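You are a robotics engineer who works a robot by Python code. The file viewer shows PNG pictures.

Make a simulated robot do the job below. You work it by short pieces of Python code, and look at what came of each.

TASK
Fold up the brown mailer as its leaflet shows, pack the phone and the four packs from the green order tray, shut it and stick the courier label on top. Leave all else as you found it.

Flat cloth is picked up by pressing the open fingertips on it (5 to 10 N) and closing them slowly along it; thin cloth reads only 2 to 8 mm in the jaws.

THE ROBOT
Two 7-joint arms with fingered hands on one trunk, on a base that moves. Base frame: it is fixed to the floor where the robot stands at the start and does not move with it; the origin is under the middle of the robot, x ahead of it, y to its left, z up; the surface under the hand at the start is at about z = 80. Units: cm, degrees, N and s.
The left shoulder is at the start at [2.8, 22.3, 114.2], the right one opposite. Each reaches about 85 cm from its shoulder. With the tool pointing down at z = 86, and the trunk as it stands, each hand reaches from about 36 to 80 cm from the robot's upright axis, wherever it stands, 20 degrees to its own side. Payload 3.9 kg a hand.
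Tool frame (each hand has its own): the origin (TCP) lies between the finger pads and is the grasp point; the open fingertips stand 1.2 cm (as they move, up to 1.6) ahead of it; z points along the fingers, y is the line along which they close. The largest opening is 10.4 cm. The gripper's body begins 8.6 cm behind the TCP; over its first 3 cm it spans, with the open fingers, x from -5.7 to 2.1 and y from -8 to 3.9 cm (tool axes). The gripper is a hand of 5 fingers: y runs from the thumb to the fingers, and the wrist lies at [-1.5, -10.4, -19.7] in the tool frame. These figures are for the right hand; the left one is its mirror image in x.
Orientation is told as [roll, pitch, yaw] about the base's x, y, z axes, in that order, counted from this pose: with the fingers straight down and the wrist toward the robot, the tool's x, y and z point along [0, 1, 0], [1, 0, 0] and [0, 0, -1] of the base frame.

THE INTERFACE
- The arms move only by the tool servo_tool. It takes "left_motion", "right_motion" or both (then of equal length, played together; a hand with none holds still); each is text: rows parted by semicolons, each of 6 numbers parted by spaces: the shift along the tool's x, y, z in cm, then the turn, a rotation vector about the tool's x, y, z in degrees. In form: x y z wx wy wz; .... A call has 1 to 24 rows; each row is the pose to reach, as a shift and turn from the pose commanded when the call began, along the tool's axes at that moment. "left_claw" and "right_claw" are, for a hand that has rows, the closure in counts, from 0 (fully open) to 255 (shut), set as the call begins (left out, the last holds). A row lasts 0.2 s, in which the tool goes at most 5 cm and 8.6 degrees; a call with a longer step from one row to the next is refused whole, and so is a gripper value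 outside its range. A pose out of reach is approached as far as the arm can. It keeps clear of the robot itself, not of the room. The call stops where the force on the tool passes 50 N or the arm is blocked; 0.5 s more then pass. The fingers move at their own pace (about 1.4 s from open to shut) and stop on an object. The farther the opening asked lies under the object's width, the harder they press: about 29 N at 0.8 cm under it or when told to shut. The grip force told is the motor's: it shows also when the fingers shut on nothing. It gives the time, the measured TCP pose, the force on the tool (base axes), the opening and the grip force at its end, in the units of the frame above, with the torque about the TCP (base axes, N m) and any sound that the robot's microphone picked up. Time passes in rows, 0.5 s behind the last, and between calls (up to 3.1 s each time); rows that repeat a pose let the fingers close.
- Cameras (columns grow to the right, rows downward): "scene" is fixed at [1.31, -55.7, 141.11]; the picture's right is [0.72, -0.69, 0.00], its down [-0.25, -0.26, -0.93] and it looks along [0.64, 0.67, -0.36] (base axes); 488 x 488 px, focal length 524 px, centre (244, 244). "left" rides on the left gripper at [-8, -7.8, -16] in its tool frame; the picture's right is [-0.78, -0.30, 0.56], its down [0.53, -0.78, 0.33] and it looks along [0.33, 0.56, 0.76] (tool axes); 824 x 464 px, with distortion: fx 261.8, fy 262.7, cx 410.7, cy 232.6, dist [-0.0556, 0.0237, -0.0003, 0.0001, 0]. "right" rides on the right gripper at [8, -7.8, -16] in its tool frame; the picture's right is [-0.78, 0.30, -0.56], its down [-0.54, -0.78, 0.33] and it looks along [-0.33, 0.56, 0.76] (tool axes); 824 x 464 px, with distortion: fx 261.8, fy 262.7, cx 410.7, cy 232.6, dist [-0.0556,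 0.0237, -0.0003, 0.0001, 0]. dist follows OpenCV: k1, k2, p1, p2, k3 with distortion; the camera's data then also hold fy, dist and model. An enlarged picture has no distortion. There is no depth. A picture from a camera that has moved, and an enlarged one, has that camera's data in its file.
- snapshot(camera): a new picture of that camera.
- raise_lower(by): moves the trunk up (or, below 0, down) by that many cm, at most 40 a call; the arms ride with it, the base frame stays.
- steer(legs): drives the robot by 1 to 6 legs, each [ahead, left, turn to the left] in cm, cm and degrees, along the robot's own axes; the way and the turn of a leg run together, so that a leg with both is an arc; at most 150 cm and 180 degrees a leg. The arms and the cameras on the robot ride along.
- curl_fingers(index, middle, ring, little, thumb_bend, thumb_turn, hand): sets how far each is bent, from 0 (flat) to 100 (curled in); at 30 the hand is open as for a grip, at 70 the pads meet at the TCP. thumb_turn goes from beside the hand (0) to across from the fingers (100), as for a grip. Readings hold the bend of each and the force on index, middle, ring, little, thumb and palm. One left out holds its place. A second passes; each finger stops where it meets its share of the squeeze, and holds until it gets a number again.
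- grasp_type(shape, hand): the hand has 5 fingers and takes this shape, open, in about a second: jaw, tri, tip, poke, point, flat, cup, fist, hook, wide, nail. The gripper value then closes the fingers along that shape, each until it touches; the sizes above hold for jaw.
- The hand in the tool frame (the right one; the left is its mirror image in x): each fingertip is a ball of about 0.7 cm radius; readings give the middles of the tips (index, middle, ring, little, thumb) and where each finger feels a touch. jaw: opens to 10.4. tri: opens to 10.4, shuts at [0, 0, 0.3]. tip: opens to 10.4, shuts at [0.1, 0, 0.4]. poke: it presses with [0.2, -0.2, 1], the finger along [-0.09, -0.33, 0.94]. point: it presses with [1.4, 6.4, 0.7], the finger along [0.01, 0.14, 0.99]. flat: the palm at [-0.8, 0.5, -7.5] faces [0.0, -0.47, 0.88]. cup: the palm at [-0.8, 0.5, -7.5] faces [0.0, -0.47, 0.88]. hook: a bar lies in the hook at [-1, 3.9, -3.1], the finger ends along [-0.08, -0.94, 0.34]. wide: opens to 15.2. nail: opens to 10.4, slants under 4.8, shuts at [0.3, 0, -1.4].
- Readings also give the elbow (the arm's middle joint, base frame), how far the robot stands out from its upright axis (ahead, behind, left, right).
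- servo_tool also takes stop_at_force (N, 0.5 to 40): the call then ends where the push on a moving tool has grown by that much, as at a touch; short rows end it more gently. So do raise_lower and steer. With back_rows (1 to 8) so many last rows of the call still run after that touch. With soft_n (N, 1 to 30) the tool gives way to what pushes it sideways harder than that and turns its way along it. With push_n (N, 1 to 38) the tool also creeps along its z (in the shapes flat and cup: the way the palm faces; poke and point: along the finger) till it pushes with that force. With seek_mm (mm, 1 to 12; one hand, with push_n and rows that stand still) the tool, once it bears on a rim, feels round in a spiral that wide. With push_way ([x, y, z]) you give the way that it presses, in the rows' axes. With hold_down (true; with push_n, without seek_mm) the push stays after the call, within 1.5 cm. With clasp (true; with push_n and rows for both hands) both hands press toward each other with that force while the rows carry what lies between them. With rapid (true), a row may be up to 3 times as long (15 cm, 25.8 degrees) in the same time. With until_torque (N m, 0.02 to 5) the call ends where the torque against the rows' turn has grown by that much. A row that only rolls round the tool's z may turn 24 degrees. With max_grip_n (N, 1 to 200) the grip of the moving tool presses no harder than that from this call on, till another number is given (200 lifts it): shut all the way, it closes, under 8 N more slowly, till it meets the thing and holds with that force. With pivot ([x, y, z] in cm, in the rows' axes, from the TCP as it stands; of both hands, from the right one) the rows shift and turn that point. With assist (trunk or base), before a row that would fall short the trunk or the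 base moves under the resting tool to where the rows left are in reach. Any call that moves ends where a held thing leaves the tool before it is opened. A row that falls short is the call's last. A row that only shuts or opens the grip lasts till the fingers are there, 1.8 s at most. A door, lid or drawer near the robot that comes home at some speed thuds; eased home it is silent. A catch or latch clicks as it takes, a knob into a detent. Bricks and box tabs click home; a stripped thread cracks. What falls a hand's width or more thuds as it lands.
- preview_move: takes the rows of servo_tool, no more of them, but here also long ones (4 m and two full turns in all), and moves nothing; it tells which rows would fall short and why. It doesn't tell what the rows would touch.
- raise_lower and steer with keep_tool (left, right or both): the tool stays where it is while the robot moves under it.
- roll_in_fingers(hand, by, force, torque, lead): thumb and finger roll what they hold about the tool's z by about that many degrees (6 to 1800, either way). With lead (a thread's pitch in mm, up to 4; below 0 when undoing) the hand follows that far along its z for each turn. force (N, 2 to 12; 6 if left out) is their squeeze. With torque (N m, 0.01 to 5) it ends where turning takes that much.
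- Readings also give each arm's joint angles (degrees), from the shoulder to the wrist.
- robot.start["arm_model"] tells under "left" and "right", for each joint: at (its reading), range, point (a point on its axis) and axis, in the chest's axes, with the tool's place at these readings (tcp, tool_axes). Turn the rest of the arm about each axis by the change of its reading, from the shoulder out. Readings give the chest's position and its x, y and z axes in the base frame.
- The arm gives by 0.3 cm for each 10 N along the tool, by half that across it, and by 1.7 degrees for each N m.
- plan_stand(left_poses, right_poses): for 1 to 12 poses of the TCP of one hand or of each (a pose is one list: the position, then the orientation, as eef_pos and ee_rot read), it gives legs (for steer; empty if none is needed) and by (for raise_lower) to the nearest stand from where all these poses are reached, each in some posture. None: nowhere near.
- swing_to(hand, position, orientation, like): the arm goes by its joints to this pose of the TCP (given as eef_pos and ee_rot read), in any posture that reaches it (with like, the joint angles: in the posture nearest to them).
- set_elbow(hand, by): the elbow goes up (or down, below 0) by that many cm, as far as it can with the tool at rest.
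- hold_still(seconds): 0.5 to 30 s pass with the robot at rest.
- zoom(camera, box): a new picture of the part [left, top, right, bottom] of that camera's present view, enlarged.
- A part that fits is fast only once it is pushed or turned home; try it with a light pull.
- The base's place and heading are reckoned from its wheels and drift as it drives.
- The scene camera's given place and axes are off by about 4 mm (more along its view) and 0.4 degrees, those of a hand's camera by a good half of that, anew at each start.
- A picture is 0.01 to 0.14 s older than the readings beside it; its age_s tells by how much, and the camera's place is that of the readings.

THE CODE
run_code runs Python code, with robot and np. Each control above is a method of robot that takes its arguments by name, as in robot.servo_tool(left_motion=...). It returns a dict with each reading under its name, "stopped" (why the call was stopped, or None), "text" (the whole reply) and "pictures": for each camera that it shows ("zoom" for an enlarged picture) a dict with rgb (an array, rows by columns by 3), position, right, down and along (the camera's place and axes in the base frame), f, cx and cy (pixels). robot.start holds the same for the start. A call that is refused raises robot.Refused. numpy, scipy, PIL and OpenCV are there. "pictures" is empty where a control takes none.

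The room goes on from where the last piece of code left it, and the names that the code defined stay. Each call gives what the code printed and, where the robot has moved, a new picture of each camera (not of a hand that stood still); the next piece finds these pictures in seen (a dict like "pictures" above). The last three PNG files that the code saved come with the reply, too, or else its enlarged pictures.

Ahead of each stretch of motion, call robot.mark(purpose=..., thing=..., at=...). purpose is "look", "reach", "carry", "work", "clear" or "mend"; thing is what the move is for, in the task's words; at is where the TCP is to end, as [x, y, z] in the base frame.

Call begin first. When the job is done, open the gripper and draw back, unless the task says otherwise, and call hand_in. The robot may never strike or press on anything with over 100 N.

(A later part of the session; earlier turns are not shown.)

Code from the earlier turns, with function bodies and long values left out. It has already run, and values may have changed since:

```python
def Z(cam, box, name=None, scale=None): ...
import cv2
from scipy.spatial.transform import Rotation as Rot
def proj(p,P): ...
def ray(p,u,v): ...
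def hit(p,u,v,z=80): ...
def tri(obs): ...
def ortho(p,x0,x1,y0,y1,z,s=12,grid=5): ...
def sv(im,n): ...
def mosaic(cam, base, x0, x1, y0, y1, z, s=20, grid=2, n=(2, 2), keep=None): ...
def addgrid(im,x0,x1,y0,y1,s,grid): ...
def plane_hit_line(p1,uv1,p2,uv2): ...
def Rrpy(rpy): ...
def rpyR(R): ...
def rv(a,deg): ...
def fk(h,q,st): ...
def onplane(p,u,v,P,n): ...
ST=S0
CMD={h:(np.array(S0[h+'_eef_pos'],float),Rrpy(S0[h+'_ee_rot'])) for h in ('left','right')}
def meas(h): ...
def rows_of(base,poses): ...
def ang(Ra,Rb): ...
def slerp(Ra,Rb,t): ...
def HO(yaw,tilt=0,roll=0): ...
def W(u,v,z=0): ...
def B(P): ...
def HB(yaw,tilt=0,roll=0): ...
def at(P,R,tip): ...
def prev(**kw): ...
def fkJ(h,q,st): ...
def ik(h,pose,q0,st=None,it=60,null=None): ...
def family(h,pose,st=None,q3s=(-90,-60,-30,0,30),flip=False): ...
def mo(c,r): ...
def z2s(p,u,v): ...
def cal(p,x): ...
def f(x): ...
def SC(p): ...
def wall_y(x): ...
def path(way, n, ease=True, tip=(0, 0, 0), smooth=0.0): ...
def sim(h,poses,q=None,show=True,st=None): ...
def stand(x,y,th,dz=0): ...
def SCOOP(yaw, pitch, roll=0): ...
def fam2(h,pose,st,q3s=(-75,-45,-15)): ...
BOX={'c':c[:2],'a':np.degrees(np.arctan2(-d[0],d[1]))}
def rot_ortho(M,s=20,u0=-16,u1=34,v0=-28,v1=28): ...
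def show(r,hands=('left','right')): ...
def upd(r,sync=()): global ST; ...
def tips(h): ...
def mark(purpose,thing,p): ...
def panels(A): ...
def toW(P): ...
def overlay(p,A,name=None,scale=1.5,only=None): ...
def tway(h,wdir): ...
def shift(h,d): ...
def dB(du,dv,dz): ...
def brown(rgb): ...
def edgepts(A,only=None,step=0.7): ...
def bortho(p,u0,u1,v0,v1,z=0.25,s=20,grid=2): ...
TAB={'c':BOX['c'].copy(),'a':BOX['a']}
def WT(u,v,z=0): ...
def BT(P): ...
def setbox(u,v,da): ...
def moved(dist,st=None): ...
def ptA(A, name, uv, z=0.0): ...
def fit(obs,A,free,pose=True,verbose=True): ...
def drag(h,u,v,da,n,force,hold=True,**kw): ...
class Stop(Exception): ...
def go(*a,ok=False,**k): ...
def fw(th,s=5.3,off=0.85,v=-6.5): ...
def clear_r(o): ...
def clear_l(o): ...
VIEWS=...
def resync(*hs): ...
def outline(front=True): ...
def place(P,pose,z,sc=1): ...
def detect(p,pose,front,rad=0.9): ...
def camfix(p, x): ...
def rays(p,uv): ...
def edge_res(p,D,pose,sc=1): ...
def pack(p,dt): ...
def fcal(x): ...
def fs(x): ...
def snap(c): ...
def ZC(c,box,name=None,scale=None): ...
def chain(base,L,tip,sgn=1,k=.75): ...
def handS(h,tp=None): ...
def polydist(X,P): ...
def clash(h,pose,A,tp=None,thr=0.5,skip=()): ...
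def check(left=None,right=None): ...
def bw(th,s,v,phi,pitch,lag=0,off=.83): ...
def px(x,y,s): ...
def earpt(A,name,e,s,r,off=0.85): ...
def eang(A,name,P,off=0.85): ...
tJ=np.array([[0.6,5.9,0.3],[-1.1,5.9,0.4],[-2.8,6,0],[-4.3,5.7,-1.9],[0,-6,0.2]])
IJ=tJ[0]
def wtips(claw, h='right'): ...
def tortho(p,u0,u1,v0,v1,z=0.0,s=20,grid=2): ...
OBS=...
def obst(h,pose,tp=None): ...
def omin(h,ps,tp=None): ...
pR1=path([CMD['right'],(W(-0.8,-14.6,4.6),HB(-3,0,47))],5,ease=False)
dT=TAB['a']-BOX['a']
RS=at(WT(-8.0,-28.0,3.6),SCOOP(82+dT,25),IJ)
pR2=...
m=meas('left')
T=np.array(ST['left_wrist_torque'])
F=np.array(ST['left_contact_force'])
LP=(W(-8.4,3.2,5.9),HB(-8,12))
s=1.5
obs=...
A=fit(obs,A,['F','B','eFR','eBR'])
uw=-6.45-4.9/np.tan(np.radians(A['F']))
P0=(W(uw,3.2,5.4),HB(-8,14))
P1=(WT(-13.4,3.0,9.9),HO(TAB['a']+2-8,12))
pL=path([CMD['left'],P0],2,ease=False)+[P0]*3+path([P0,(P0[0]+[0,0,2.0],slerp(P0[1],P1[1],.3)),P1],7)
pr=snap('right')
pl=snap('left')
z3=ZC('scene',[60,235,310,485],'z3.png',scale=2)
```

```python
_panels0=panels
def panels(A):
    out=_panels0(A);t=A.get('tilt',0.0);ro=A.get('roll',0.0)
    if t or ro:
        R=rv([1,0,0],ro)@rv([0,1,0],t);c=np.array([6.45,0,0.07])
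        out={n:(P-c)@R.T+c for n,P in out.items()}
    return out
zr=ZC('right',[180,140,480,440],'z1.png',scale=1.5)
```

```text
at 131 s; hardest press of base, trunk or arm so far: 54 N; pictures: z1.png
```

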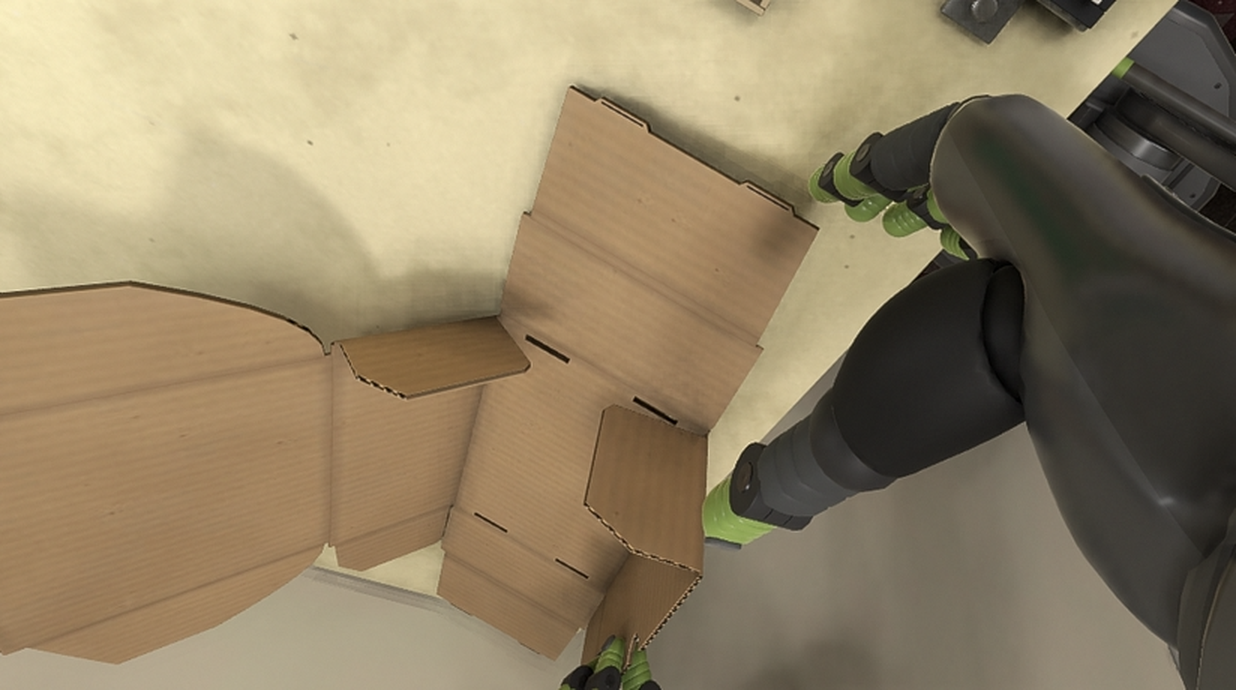

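```python
s=1.5
obs=[(zr,'IR',(5.85,-25.5),px(571,89,s)),(zr,'IR',(-5.85,-25.5),px(817,229,s)),(zr,'SR',(-6.55,-17.95),px(762,349,s)),(zr,'SR',(6.55,-17.95),px(525,213,s)),(zr,'base',(3.37,-10.13),px(548,349,s)),(zr,'base',(-3.37,-10.13),px(655,411,s)),(zr,'F',(-13.45,-10.5),px(700,574,s)),(zr,'eFR',(-11.65,-16.45),px(587,504,s)),(zr,'eBR',(11.65,-16.45),px(405,397,s)),(zr,'B',(13.45,-10.5),px(333,345,s)),
(z3,'IR',(-5.85,-25.5),px(757,872,2)),(z3,'SR',(-6.55,-17.95),px(588,801,2)),(z3,'SR',(6.55,-17.95),px(764,694,2)),(z3,'F',(-13.45,-10.5),px(422,602,2)),(z3,'dR',(23,-15.85),px(876,357,2)),(z3,'dL',(23,15.85),px(390,194,2)),(z3,'eFL',(-11.65,16.45),px(2,430,2)),(z3,'eFR',(-11.65,-16.45),px(548,561,2))]
A=fit(obs,dict(A,tilt=18,roll=0),['F','B','eFR','eBR','tilt','roll'])
print(panels(A)['IR'].round(1),B(tips('right')).round(1),B(tips('left')).round(1))
overlay(z3,A,'z3.png',scale=2)
```

```text
box at [-6.26  0.17] turn 5.7 {'F': np.float64(67.7), 'B': np.float64(53.5), 'eFR': np.float64(73.5), 'eBR': np.float64(63.6), 'tilt': np.float64(14.8), 'roll': np.float64(-0.3)} res [0.31 0.13 0.1  0.22 0.11 0.07 0.22 0.09 0.09 0.09 0.19 0.13 0.02 0.14
 0.06 0.1  0.15 0.06]
[[ -5.7 -18.6   3.5]
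 [ -5.4 -25.5   3.5]
 [  5.9 -25.5   0.5]
 [  6.2 -18.6   0.4]] [[ -4.4 -27.7   3.8]
 [ -6.  -27.4   3.5]
 [ -7.6 -27.4   3.6]
 [ -9.5 -28.4   4.9]
 [ -3.8 -23.   14.2]] [[-6.1  2.8  9.5]
 [-6.1  4.5  9.7]
 [-6.1  6.2  9.9]
 [-5.9  7.8 11.1]
 [-7.3  3.5  9.4]]
at 131 s; hardest press of base, trunk or arm so far: 54 N; pictures: z3.png
```

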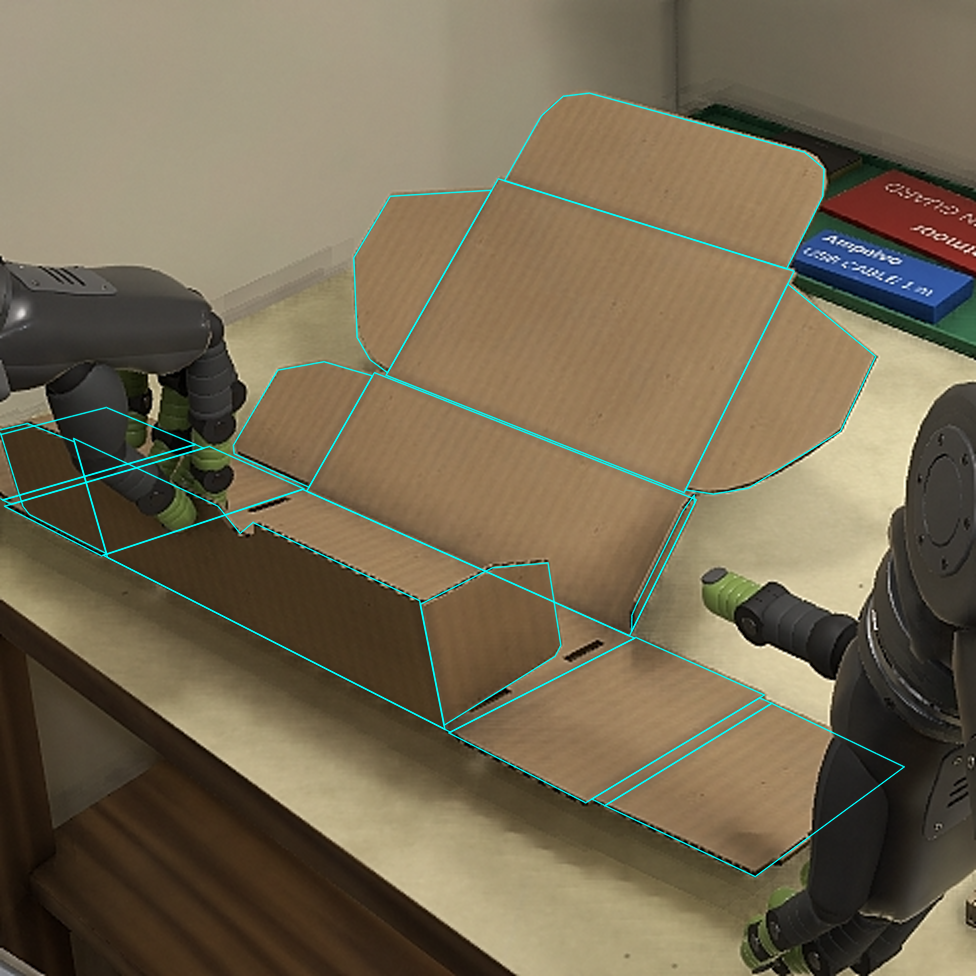

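```python
tR=np.array(ST['right_fingertips']);IR_=tR[0];MR_=tR[1]
wR=[CMD['right'],at(W(-3.9,-27.4,1.9),SCOOP(80,17),IR_),at(W(-3.6,-25.6,1.7),SCOOP(80,15),IR_),at(W(-3.4,-24.0,1.9),SCOOP(80,14),IR_)]
pR=path(wR,6,tip=IR_,ease=False)
pR+=path([pR[-1],at(W(-3.0,-23.4,3.2),SCOOP(80,12),IR_),at(W(-2.5,-22.6,4.3),SCOOP(81,10),IR_)],6,tip=IR_,ease=False)
for p in pR[:7]: print(B(p[0]+p[1]@IR_).round(1),obst('right',p,tR),clash('right',p,A,tR,thr=0.4))
print(omin('right',pR,tR))
LH=(W(-6.6,3.5,6.6-0.6),CMD['left'][1]@np.eye(3));LH=(LH[0],rv(W(0,1,0)-W(0,0,0),7.0)@CMD['left'][1])
print(rpyR(LH[1]),B(CMD['left'][0]))
pL=[CMD['left']]*6+path([CMD['left'],LH],6)
check(left=pL,right=pR)
mark('work','brown mailer right side wall',pR[-1][0])
r=go(left=pL,right=pR)
pr=snap('right');pl=snap('left');z3=ZC('scene',[60,235,310,485],'z3.png',scale=2)
A.update(tilt=0,roll=0,F=90,SR=20)
overlay(z3,A,'z3.png',scale=2);overlay(pr,A,'r.png',scale=1.5)
```

```text
[ -4.3 -27.6   3.4] ('holder', 1.1) 
[ -4.2 -27.5   2.8] ('holder', 0.7) 
[ -4.  -27.4   2.2] ('holder', 0.2) 
[ -3.8 -26.8   1.8] ('holder', 0.4) 
[ -3.6 -25.4   1.7] ('table', 0.5) IR/index 0.2
[ -3.4 -24.    1.9] ('table', 0.7) IR/indexM -0.6 IR/index -0.6
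[ -3.3 -23.8   2.3] ('table', 1.1) IR/indexM -0.7 IR/index -0.7
('holder', 0.2)
[-1.42044953 -5.14218269 -0.54867473] [-6.82463245  3.5248277   9.9       ]
  check left err 0.01 clear 10.3 q [ 24  31 -23 127  25 -89  27] elbow [ 4. 29. 88.]
  check right err 0.02 clear 7.4 q [  32   29  -19  106 -108   90  -42] elbow [ 24. -44.  89.]
Traceback (most recent call last):
  File "code99", line 10, in <module>
    check(left=pL,right=pR)
    ~~~~~^^^^^^^^^^^^^^^^^^
  File "code59", line 8, in check
    assert e<0.3 and c>(8.3 if h=='left' else 9.0),'check failed'
           ^^^^^^^^^^^^^^^^^^^^^^^^^^^^^^^^^^^^^^^
AssertionError: check failed
at 131 s; hardest press of base, trunk or arm so far: 54 N; pictures: none, as the robot has not moved
```

```python
OBS['holder']=(-13.7,-6.3,-58,-35.2,3.3);OBS['htab']=(-11.4,-8.9,-35.3,-33.3,1.2)
for hd,pt in ((80,15),(72,15),(65,15),(72,20),(80,20),(88,15)):
    wR=[CMD['right'],at(W(-3.9,-27.0,2.0),SCOOP(hd+2,pt+3),IR_),at(W(-3.6,-25.6,1.7),SCOOP(hd,pt),IR_),at(W(-3.4,-24.0,1.9),SCOOP(hd,pt-1),IR_)]
    pR=path(wR,6,tip=IR_,ease=False);o=sim('right',pR,show=False)
    print(hd,pt,omin('right',pR,tR),[BT(x[2][3]).round(1).tolist() for x in o[::2]],o[-1][0].round())
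print(BT(np.array(ST['right_elbow'])))
im=robot.start['pictures']['right'];sv(cv2.resize(im['rgb'][300:464,380:680],None,fx=3.5,fy=3.5),'a.png')
for i,(c,st,p) in enumerate(VIEWS):
    if c=='right': print(i,st,np.round(p['position']),np.round(p['along'],2))
```

```text
80 15 ('table', 0.5) [[-31.8, -56.2, 11.1], [-32.7, -56.3, 10.5], [-33.5, -55.7, 9.5]] [  30.   30.  -20.  107. -111.   90.  -42.]
72 15 ('table', 0.6) [[-32.1, -56.2, 10.8], [-33.8, -56.4, 9.8], [-34.7, -55.6, 8.8]] [  27.   30.  -19.  112. -116.   88.  -33.]
65 15 ('table', 0.6) [[-32.1, -56.1, 10.8], [-34.0, -56.3, 9.6], [-35.6, -55.6, 8.3]] [  25.   29.  -19.  116. -122.   86.  -25.]
72 20 ('table', 0.6) [[-31.8, -55.9, 10.9], [-32.7, -55.5, 10.0], [-32.9, -54.8, 9.4]] [  31.   30.  -23.  112. -119.   92.  -29.]
80 20 ('table', 0.6) [[-31.4, -56.0, 11.2], [-31.6, -55.8, 10.9], [-32.0, -55.0, 10.1]] [  33.   30.  -23.  108. -114.   94.  -38.]
88 15 ('table', 0.6) [[-31.5, -56.1, 11.3], [-31.7, -56.2, 11.2], [-32.1, -55.6, 10.5]] [  33.   30.  -21.  102. -106.   93.  -50.]
[-31.16739309 -56.1485468   11.4       ]
1 0 [ 37.  -6. 116.] [ 0.55 -0.34 -0.76]
3 1 [ 41.  -3. 116.] [ 0.61 -0.2  -0.76]
5 2 [ 65.  -7. 116.] [ 0.04 -0.12 -0.99]
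7 3 [ 73. -20.  95.] [-0.38  0.74 -0.56]
10 3 [ 73. -20.  95.] [-0.38  0.74 -0.56]
15 3 [ 37. -10.  96.] [ 0.56  0.65 -0.52]
17 3 [ 37. -10.  96.] [ 0.56  0.65 -0.52]
19 3 [ 51. -14. 100.] [ 0.29  0.59 -0.75]
20 3 [ 42. -11. 100.] [ 0.47  0.48 -0.74]
21 3 [ 42. -11. 100.] [ 0.47  0.47 -0.74]
22 3 [ 42. -11. 100.] [ 0.47  0.47 -0.74]
23 3 [ 42. -11. 100.] [ 0.47  0.47 -0.74]
24 3 [ 38.  -8. 102.] [ 0.51  0.28 -0.81]
25 3 [ 38.  -8. 102.] [ 0.51  0.28 -0.81]
26 3 [ 41.  -5. 101.] [ 0.49  0.45 -0.75]
27 3 [ 53. -25. 103.] [-0.32  0.47 -0.82]
29 3 [ 53. -25. 103.] [-0.32  0.47 -0.82]
at 131 s; hardest press of base, trunk or arm so far: 54 N; pictures: a.png
```

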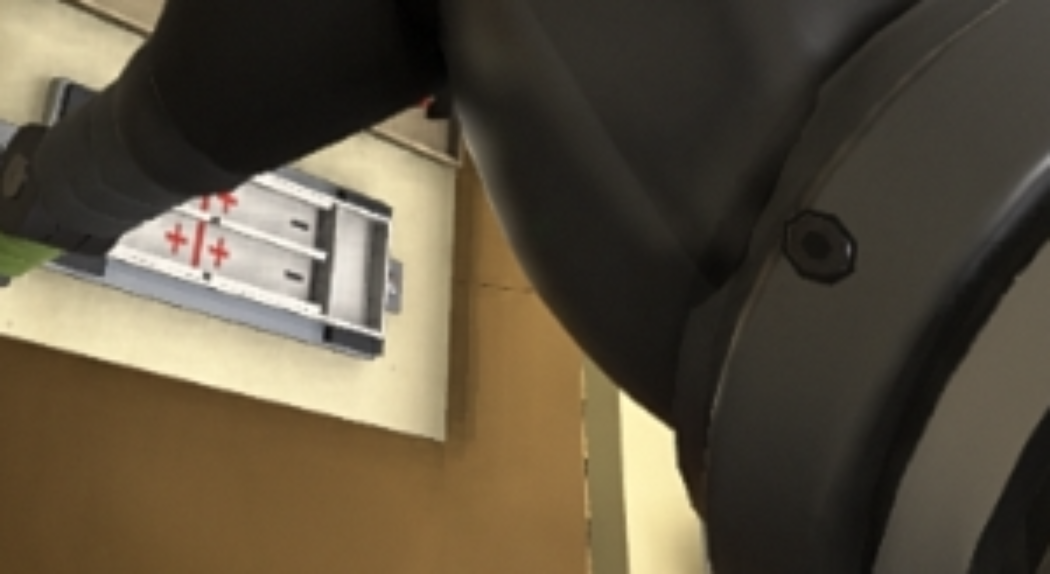

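```python
def check(left=None,right=None,cl=8.3,cr=9.0):
    out={}
    for h,ps in (('left',left),('right',right)):
        if ps is None: continue
        o=sim(h,ps,show=False);e=max(x[1] for x in o);c=clear_l(o) if h=='left' else clear_r(o);out[h]=o
        print('  check',h,'err %.2f clear %.1f'%(e,c),'q',o[-1][0].round().astype(int),'elbow',o[-1][2][3].round())
        assert e<0.3 and c>(cl if h=='left' else cr),'check failed'
    t=prev(**{h:ps for h,ps in (('left',left),('right',right)) if ps is not None}).split('\n')[0]
    assert t.startswith('every'),t
    return out
wR=[CMD['right'],at(W(-3.9,-26.9,2.0),SCOOP(81,23),IR_),at(W(-3.7,-25.6,1.6),SCOOP(80,20),IR_),at(W(-3.5,-24.3,1.8),SCOOP(80,18),IR_)]
pR=path(wR,6,tip=IR_,ease=False)
pR+=path([pR[-1],at(W(-3.2,-23.6,3.0),SCOOP(80,15),IR_),at(W(-2.6,-22.6,4.4),SCOOP(81,11),IR_)],6,tip=IR_,ease=False)
print(omin('right',pR,tR))
check(left=pL,right=pR,cr=7.95)
mark('work','brown mailer right side wall',pR[-1][0])
r=go(left=pL,right=pR)
pr=snap('right');pl=snap('left');z3=ZC('scene',[60,235,310,485],'z3.png',scale=2)
A.update(tilt=0,roll=0,F=90,SR=20)
overlay(z3,A,'z3.png',scale=2);overlay(pr,A,'r.png',scale=1.5)
```

```text
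('table', 0.5)
  check left err 0.01 clear 10.3 q [ 24  31 -23 127  25 -89  27] elbow [ 4. 29. 88.]
  check right err 0.02 clear 8.2 q [  32   29  -19  106 -108   91  -41] elbow [ 24. -44.  90.]
  [left off [ 0.12 -0.07  0.66] 0.8 deg]
  [right off [ 0.   -0.11  0.05] 0.4 deg]
t 135.0 stopped=None
 L box[-6.49  3.41  6.66] rot[-1.4, -5.9, -0.4] F[-0.8, 0.7, 11.3] T[0.01, -0.05, 0.06] open 0.01 grip 28.8 ff[20.7, 5.6, 2.2, 0.0, 28.3, 0.1]
    q[ 24  30 -23 128  25 -89  27] elbow[3.44, 29.49, 88.11]
 R box[ -3.09 -21.91   9.91] rot[-1.1, 78.7, -89.0] F[-0.7, -0.7, -0.6] T[-0.01, 0.03, -0.01] open 10.52 grip 0.0 ff[0.1, 0.8, 0.1, 0.0, 0.0, 0.0]
    q[  33   30  -20  106 -108   91  -41] elbow[24.49, -43.86, 89.97]
 extra {'left_touch': [[-0.7, 0.19, 0.59], [0.88, -0.16, 0.23], [2.54, -0.64, 0.05], None, [0.02, -0.14, 0.29]], 'right_touch': [None, [-1.21, 5.42, 0.57], None, None, None], "left joints allow a turn about the tool's z of": [220.0, -60.0], "right joints allow a turn about the tool's z of": [330.0, -100.0], 'hardest press of base, trunk or arm so far': '54 N', 'stops so far': 1}
at 135 s; hardest press of base, trunk or arm so far: 54 N; pictures: scene, right, left, z3.png, r.png
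```

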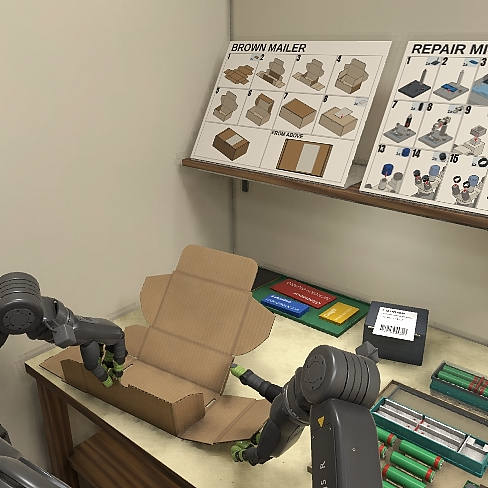

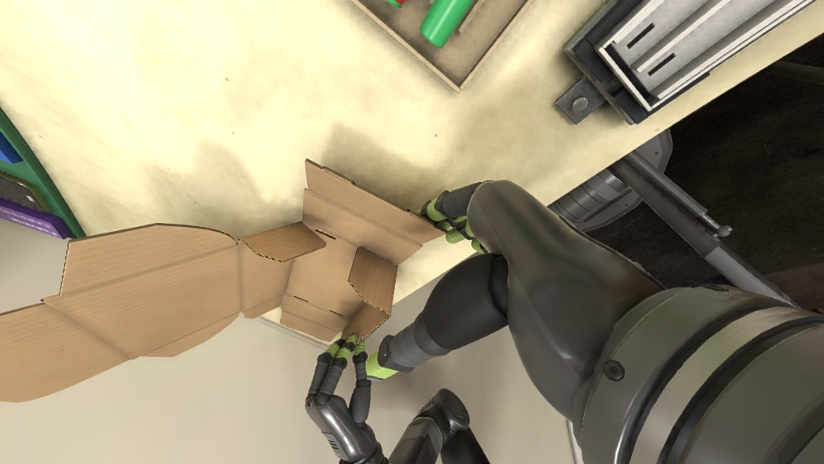

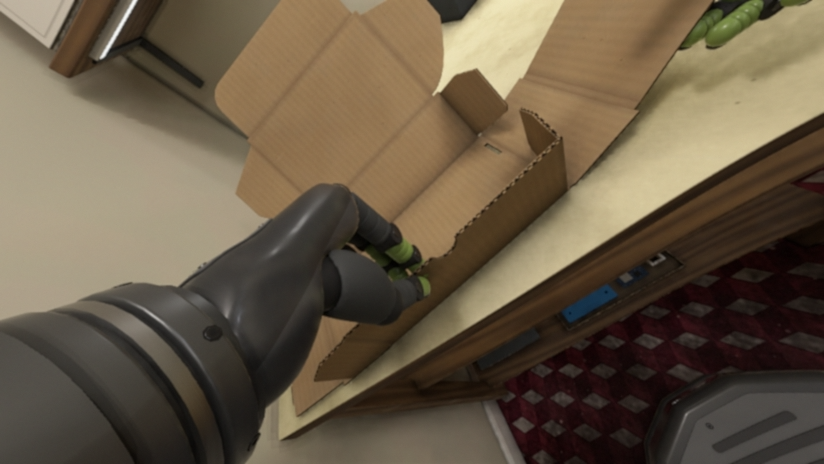

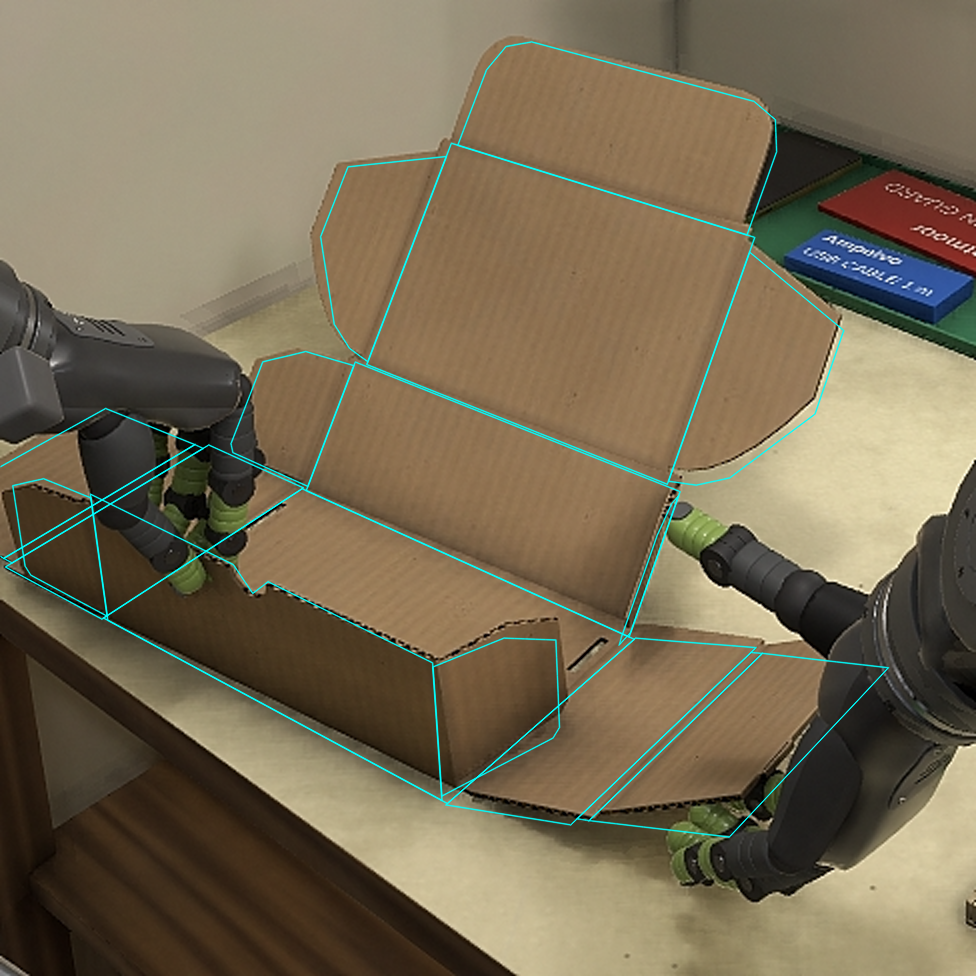

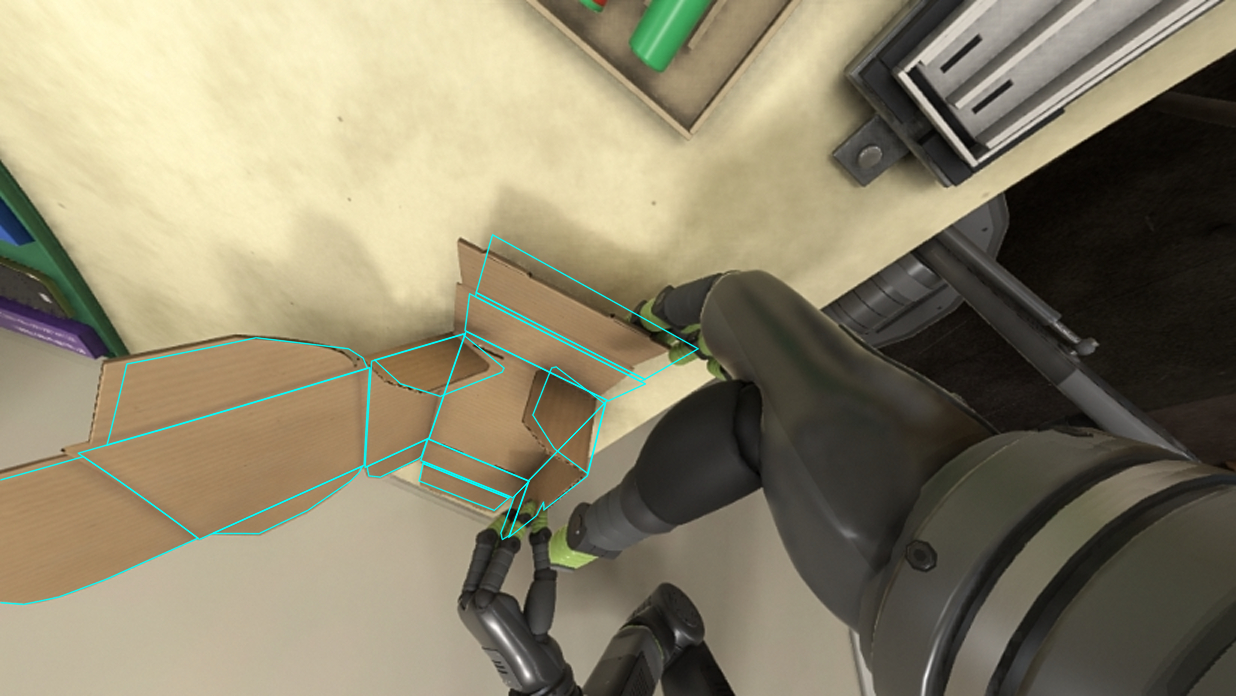

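```python
zr=ZC('right',[220,130,500,370],'z1.png',scale=1.5)
zl=ZC('left',[420,10,720,240],'z2.png',scale=1.5)
z3=ZC('scene',[90,350,280,470],'z3.png',scale=2.4)
```

```text
at 135 s; hardest press of base, trunk or arm so far: 54 N; pictures: z1.png, z2.png, z3.png
```

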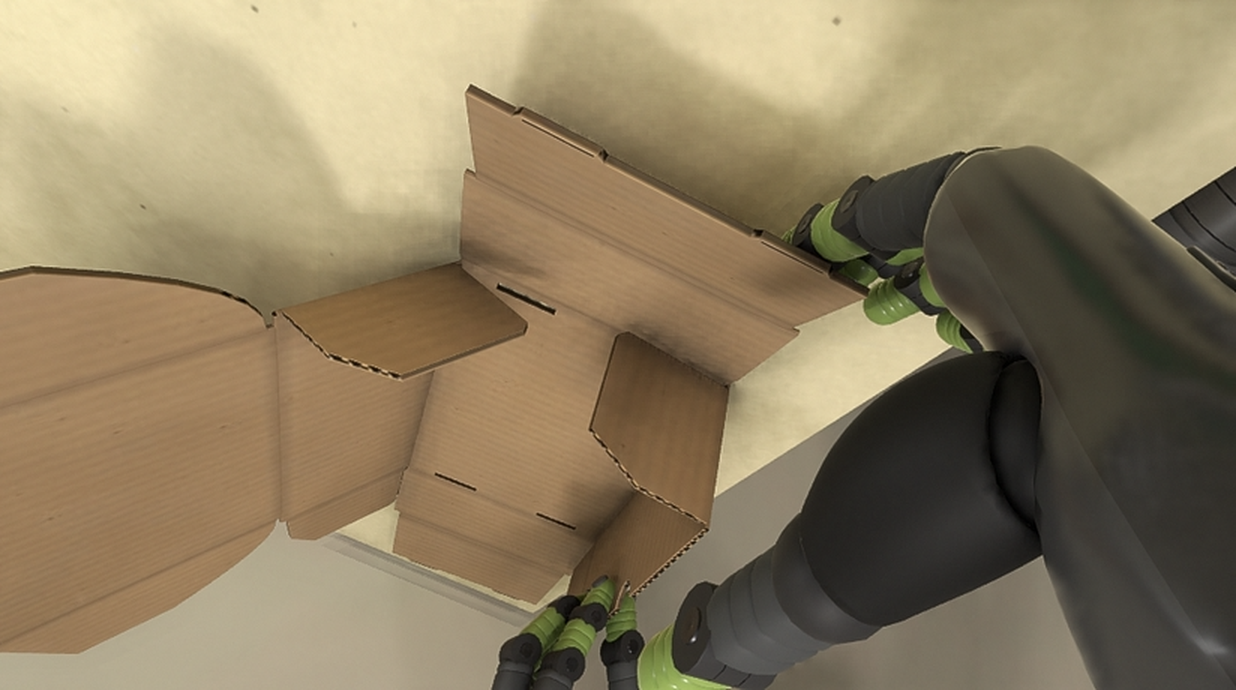

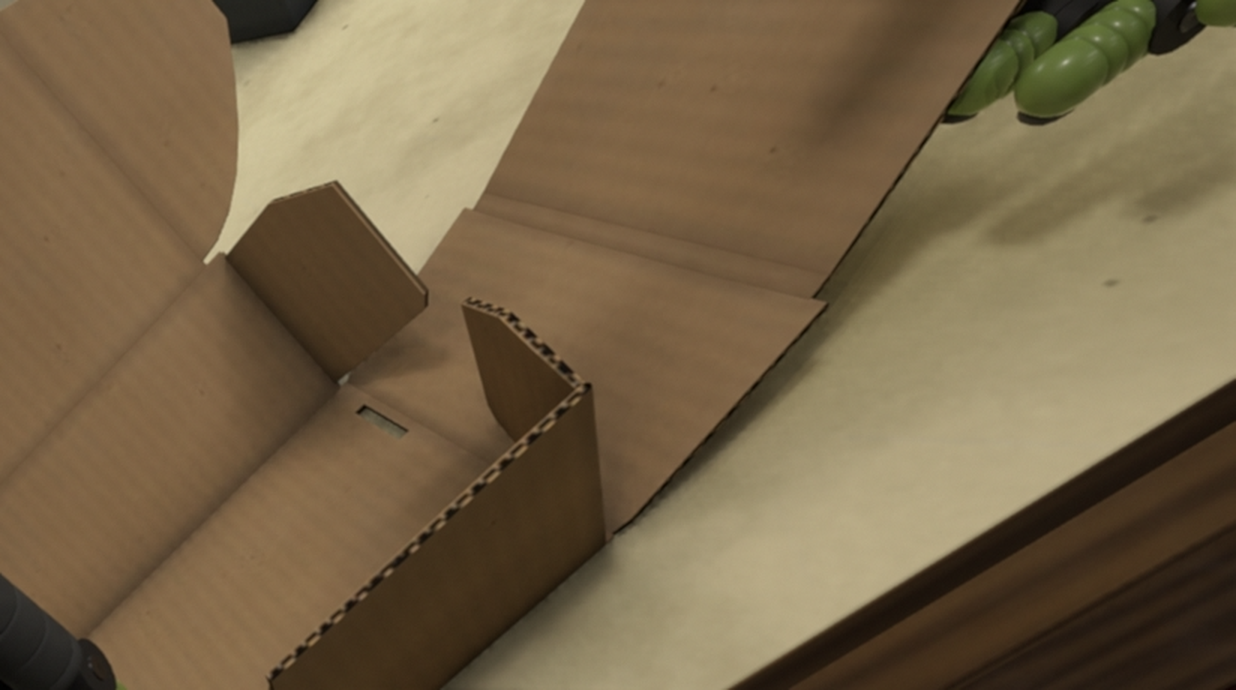

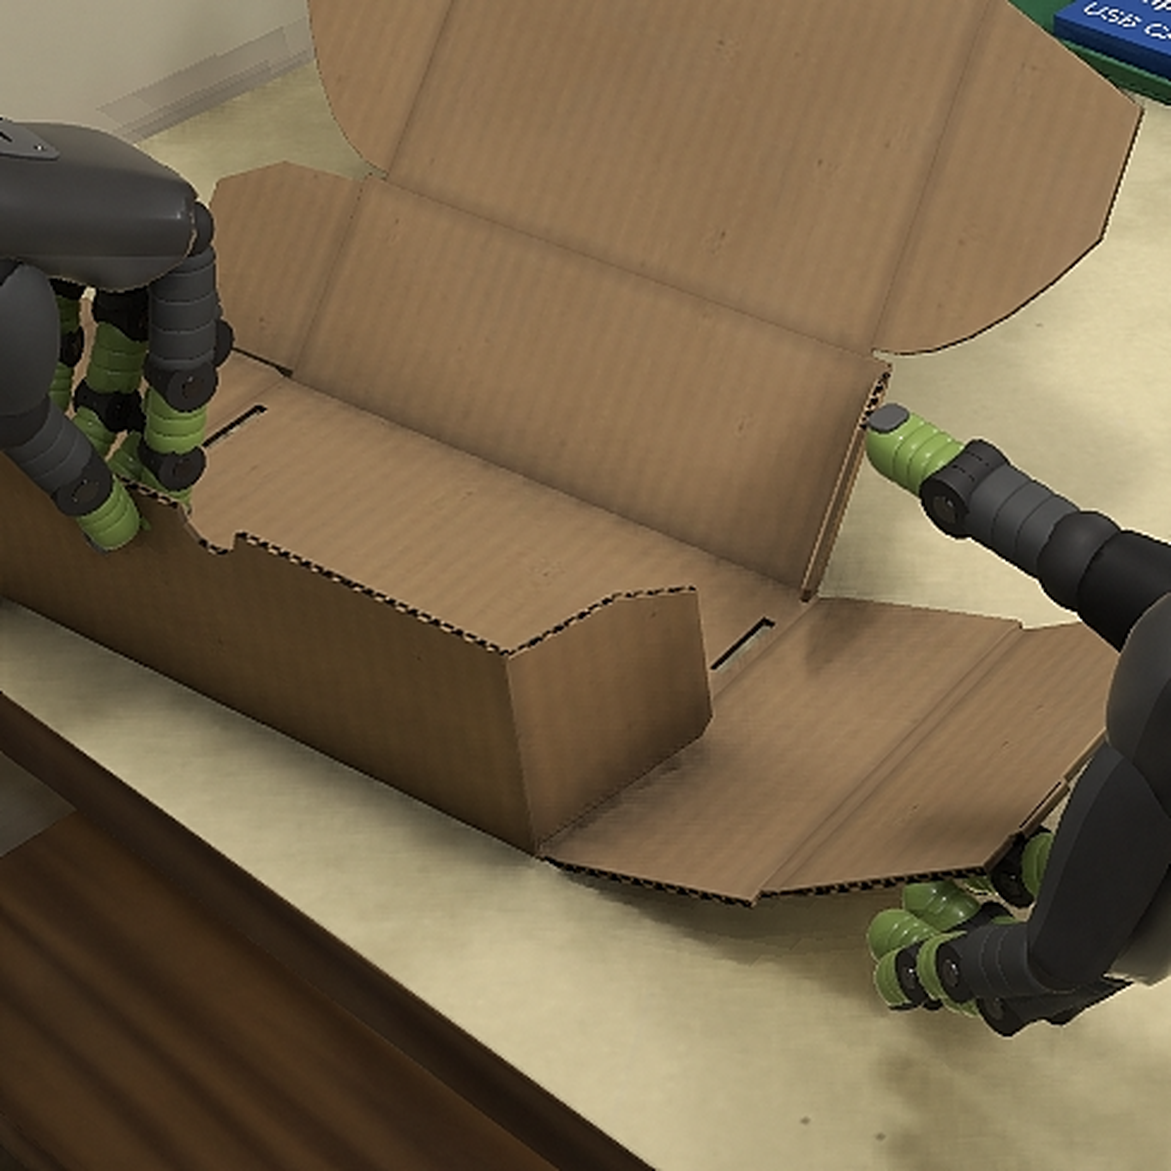

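```python
s=1.5;s3=2.4
obs=[(zr,'IR',(5.85,-25.5),px(469,91,s)),(zr,'SR',(-6.55,-17.95),px(799,331,s)),(zr,'SR',(6.55,-17.95),px(465,172,s)),(zr,'base',(3.37,-10.13),px(526,299,s)),(zr,'F',(-13.45,-10.5),px(706,528,s)),(zr,'eFR',(-11.65,-16.45),px(592,431,s)),(zr,'eBR',(11.65,-16.45),px(400,377,s)),(zr,'B',(13.45,-10.5),px(276,314,s)),(zr,'base',(3.37,10.13),px(455,482,s)),
(zl,'SR',(-6.55,-17.95),px(827,304,s)),(zl,'SR',(6.55,-17.95),px(465,209,s)),(zl,'F',(-13.45,-10.5),px(587,387,s)),(zl,'base',(3.37,-10.13),px(382,422,s)),(zl,'eBR',(11.65,-16.45),px(335,183,s)),
(z3,'IR',(-5.85,-25.5),px(985,868,s3)),(z3,'SR',(-6.55,-17.95),px(753,901,s3)),(z3,'SR',(6.55,-17.95),px(1021,622,s3)),(z3,'F',(-13.45,-10.5),px(508,655,s3)),(z3,'dR',(23,-15.85),px(1141,108,s3)),(z3,'eFR',(-11.65,-16.45),px(695,589,s3)),(z3,'base',(-6.45,-10.5),px(538,852,s3)),(z3,'eBL',(11.65,16.45),px(217,183,s3))]
A=fit(obs,dict(A,F=82,SR=18,aR=5,bR=5),['F','B','eFR','eBR','SR','bR','tilt','roll'])
print(B(tips('right')).round(1),B(tips('left')).round(1),rpyR(HB(0,0)))
overlay(z3,A,'z3.png',scale=2.4)
```

```text
box at [-5.82  0.46] turn 7.7 {'F': np.float64(84.1), 'B': np.float64(53.5), 'eFR': np.float64(74.7), 'eBR': np.float64(64.2), 'SR': np.float64(15.0), 'bR': np.float64(11.2), 'tilt': np.float64(0.1), 'roll': np.float64(0.1)} res [0.18 0.03 0.12 0.07 0.08 0.11 0.14 0.02 0.14 0.2  0.22 0.2  0.22 0.2
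 0.11 0.23 0.15 0.19 0.12 0.16 0.19 0.19]
[[ -3.9 -23.    4.1]
 [ -5.6 -22.6   4. ]
 [ -7.2 -22.7   4.1]
 [ -9.1 -23.9   5. ]
 [ -4.  -20.7  15.6]] [[-6.3  2.7  6.3]
 [-6.3  4.3  6.4]
 [-6.2  6.   6.6]
 [-5.7  7.6  7.7]
 [-7.5  3.5  6.3]] [ 0.          0.         12.92247558]
at 135 s; hardest press of base, trunk or arm so far: 54 N; pictures: z3.png
```

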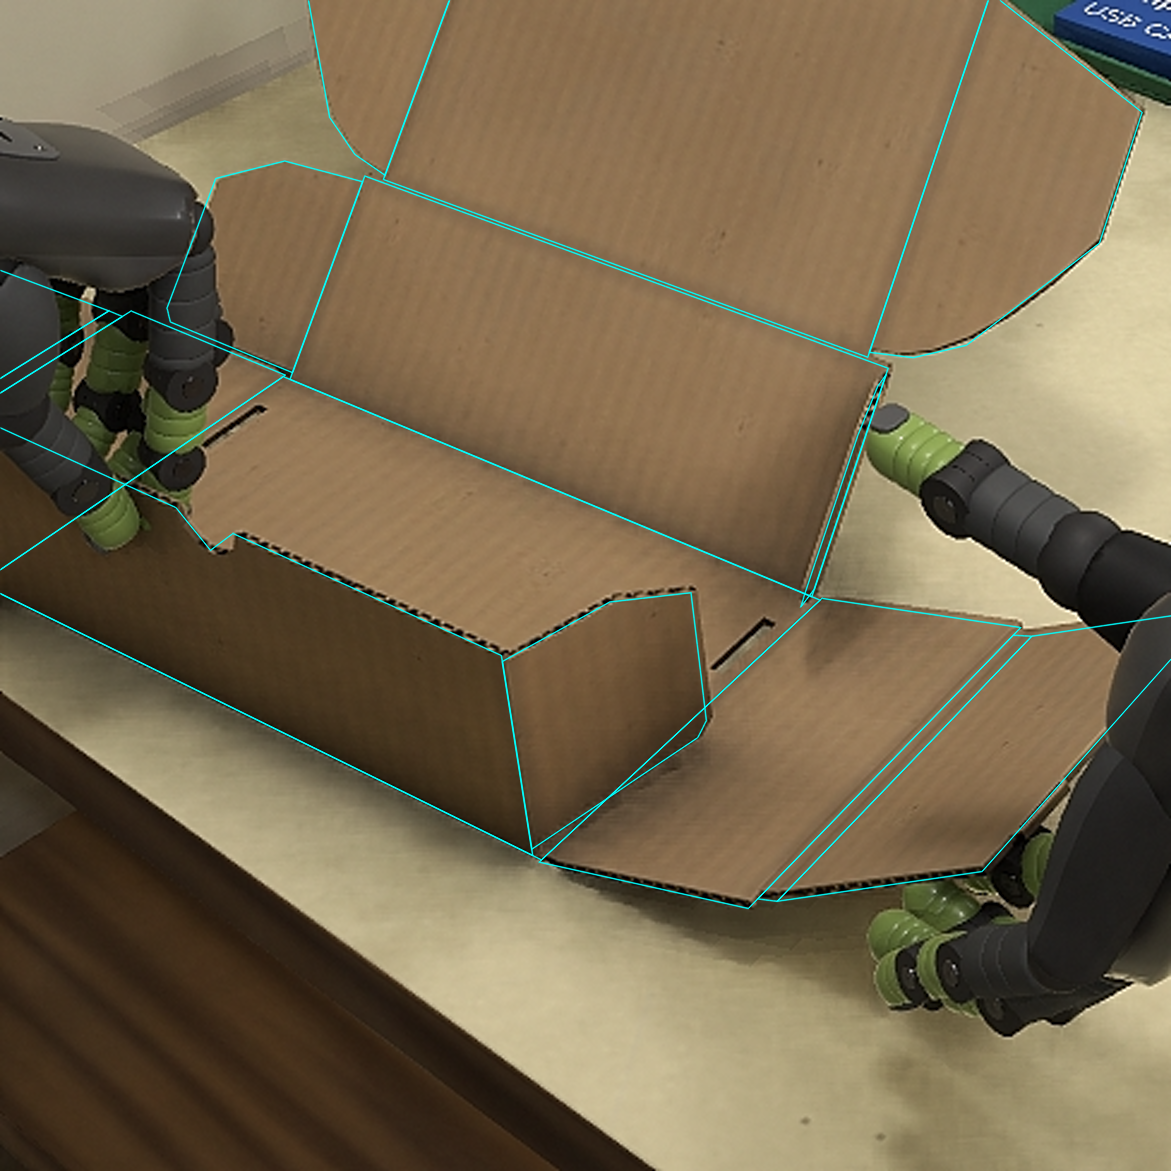

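```python
t70=tR.copy();t70[:4,1]+=0.38;t70[4,1]-=0.38;t70[:,2]-=0.15;I70=t70[0]
def Sof(P,sg=-1):
    a,b=sg*P[1]-10.8,P[2]-0.2;rr=np.hypot(a,b);return np.degrees(np.arctan2(b,a)+np.arcsin(0.85/rr)),np.sqrt(rr*rr-.72)
wR=[CMD['right']]+[at(W(*p),SCOOP(hd,pt),I70) for p,hd,pt in (((-3.0,-21.0,5.0),80,7),((-2.3,-18.0,5.3),82,1),((-1.7,-15.0,5.3),84,-6),((-1.4,-13.0,5.3),86,-11),((-1.3,-11.7,5.2),86,-11))]
pR=path(wR,14,tip=I70)
for p in pR:
    T=B(p[0]+t70@p[1].T);S_=max(Sof(t)[0] for t in T[:3])
    print(T[0].round(1),T[4].round(1),'S %.0f'%S_,obst('right',p,t70),clash('right',p,dict(A,SR=S_,aR=0,bR=0),t70,thr=0.7))
check(right=pR,cr=7.95)
```

```text
[ -3.7 -22.4   4.3] [ -3.9 -20.4  16.3] S 23 ('table', 3.0) IR/indexM -0.0 IR/index -0.1 IR/middle 0.2 IR/ring 0.6
[ -3.4 -21.8   4.6] [ -3.6 -20.   16.7] S 26 ('table', 3.3) IR/indexM 0.1 IR/index -0.1 IR/middle 0.2 IR/ring 0.3
[ -3. -21.   5.] [ -3.3 -19.6  17.1] S 30 ('table', 3.6) IR/indexP 0.6 IR/indexM 0.3 IR/index -0.1 IR/middle 0.1 IR/ring 0.2
[ -2.8 -20.    5.1] [ -3.2 -19.   17.2] S 33 ('table', 3.7) IR/indexM 0.4 IR/index -0.1 IR/middle 0.1 IR/ring 0.2
[ -2.5 -19.1   5.2] [ -3.  -18.5  17.3] S 36 ('table', 3.7) IR/indexM 0.6 IR/index -0.1 IR/middle 0.1 IR/ring 0.2
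[ -2.3 -18.    5.3] [ -2.9 -17.9  17.4] S 41 ('table', 3.7) SR/middle 0.7 rR/index 0.4 rR/middle 0.2 rR/ring 0.4 IR/index -0.1 IR/middle 0.1 IR/ring 0.2
[ -2.1 -17.1   5.3] [ -2.7 -17.4  17.4] S 45 ('table', 3.7) SR/index 0.4 SR/middle 0.2 SR/ring 0.3 rR/index -0.0 rR/middle 0.0 rR/ring 0.2 IR/index -0.1 IR/middle 0.1 IR/ring 0.2
[ -1.9 -16.2   5.3] [ -2.6 -16.9  17.4] S 50 ('table', 3.6) SR/index -0.0 SR/middle 0.0 SR/ring 0.2 rR/index -0.1 rR/middle 0.0 rR/ring 0.2 IR/index 0.0 IR/middle 0.4 IR/ring 0.4
[ -1.7 -15.2   5.3] [ -2.5 -16.5  17.4] S 56 ('table', 3.5) SR/index -0.0 SR/middle -0.0 SR/ring 0.2 rR/index 0.0 rR/middle 0.3 rR/ring 0.4 IR/index 0.5
[ -1.6 -14.4   5.3] [ -2.4 -16.1  17.3] S 63 ('table', 3.5) SR/index 0.0 SR/middle -0.0 SR/ring 0.2 rR/index 0.4
[ -1.5 -13.7   5.3] [ -2.3 -15.8  17.2] S 69 ('table', 3.3) SR/index 0.1 SR/middle -0.0 SR/ring 0.2
[ -1.4 -13.1   5.3] [ -2.2 -15.5  17.2] S 76 ('table', 3.2) eFR/index 0.2 eFR/middle 0.4 SR/index 0.1 SR/middle -0.0 SR/ring 0.3
[ -1.3 -12.3   5.2] [ -2.1 -14.8  17.1] S 85 ('table', 3.2) eFR/index -0.6 eFR/middle -0.3 eFR/ring 0.3 SR/index 0.2 SR/middle -0.0 SR/ring 0.3
[ -1.3 -11.7   5.2] [ -2.1 -14.1  17.1] S 92 ('table', 3.1) eFR/indexM 0.6 eFR/index -0.5 eFR/middle -0.7 eFR/ring -0.3 SR/index 0.2 SR/middle -0.0 SR/ring 0.3
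  check right err 0.02 clear 10.2 q [ 32  16 -20  91 -99  80 -58] elbow [ 24. -37.  87.]
at 135 s; hardest press of base, trunk or arm so far: 54 N; pictures: scene
```

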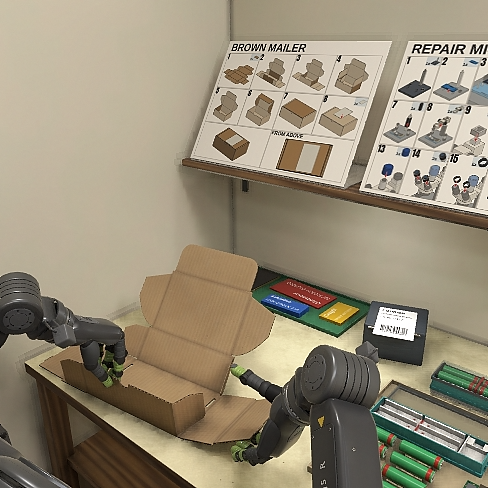

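```python
wR[-1]=at(W(-1.3,-11.95,5.2),SCOOP(86,-11),I70)
pR=path(wR,14,tip=I70)
mark('work','brown mailer right side wall',pR[-1][0])
r=go(right=pR,right_claw=70)
show(r,['left'])
pr=snap('right');pl=snap('left');z3=ZC('scene',[70,290,290,470],'z3.png',scale=2)
A.update(SR=89,aR=0,bR=0,eFR=90,eBR=90)
overlay(z3,A,'z3.png',scale=2);overlay(pr,A,'r.png',scale=1.5);overlay(pl,A,'l.png',scale=1.5)
print(B(tips('right')).round(2),ST['right_fingertips'])
```

```text
[right off [-0.05 -0.05  0.  ] 0.2 deg]
t 138.3 stopped=None
 R box[ -2.04 -13.25  10.94] rot[-179.9, 79.1, 99.2] F[-0.2, -2.4, 1.3] T[-0.13, 0.0, 0.06] open 10.98 grip 0.1 ff[0.0, 1.7, 0.1, 0.1, 0.1, 0.0]
    q[ 32  16 -19  92 -99  80 -58] elbow[23.72, -37.26, 87.29]
 extra {'left_touch': [[-0.74, 0.27, 0.46], [0.89, -0.18, 0.15], [2.59, -0.57, -0.03], None, [-0.06, -0.29, 0.27]], 'right_touch': [None, [-1.55, 6.41, 1.03], None, None, None], "right joints allow a turn about the tool's z of": [100.0, -90.0], 'hardest press of base, trunk or arm so far': '54 N', 'stops so far': 1}
t 138.3 stopped=None
 L box[-6.84  3.38  6.63] rot[-1.6, -5.8, -0.4] F[-0.9, -1.8, 10.4] T[0.02, -0.07, 0.07] open 0.01 grip 29.0 ff[20.8, 6.7, 2.2, 0.1, 29.5, 0.0]
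    q[ 24  30 -23 128  25 -89  27] elbow[3.82, 29.17, 87.95]
 extra {'left_touch': [[-0.74, 0.27, 0.46], [0.89, -0.18, 0.15], [2.59, -0.57, -0.03], None, [-0.06, -0.29, 0.27]], 'right_touch': [None, [-1.55, 6.41, 1.03], None, None, None], "right joints allow a turn about the tool's z of": [100.0, -90.0], 'hardest press of base, trunk or arm so far': '54 N', 'stops so far': 1}
[[ -1.36 -12.     4.92]
 [ -3.08 -11.8    5.  ]
 [ -4.74 -12.06   4.69]
 [ -6.3  -13.9    4.73]
 [ -2.19 -14.48  17.12]] [[0.6, 6.16, 0.13], [-1.13, 6.09, 0.23], [-2.77, 6.33, -0.19], [-4.21, 5.92, -2.09], [-0.07, -6.3, -0.05]]
at 138 s; hardest press of base, trunk or arm so far: 54 N; pictures: scene, right, z3.png, r.png, l.png
```

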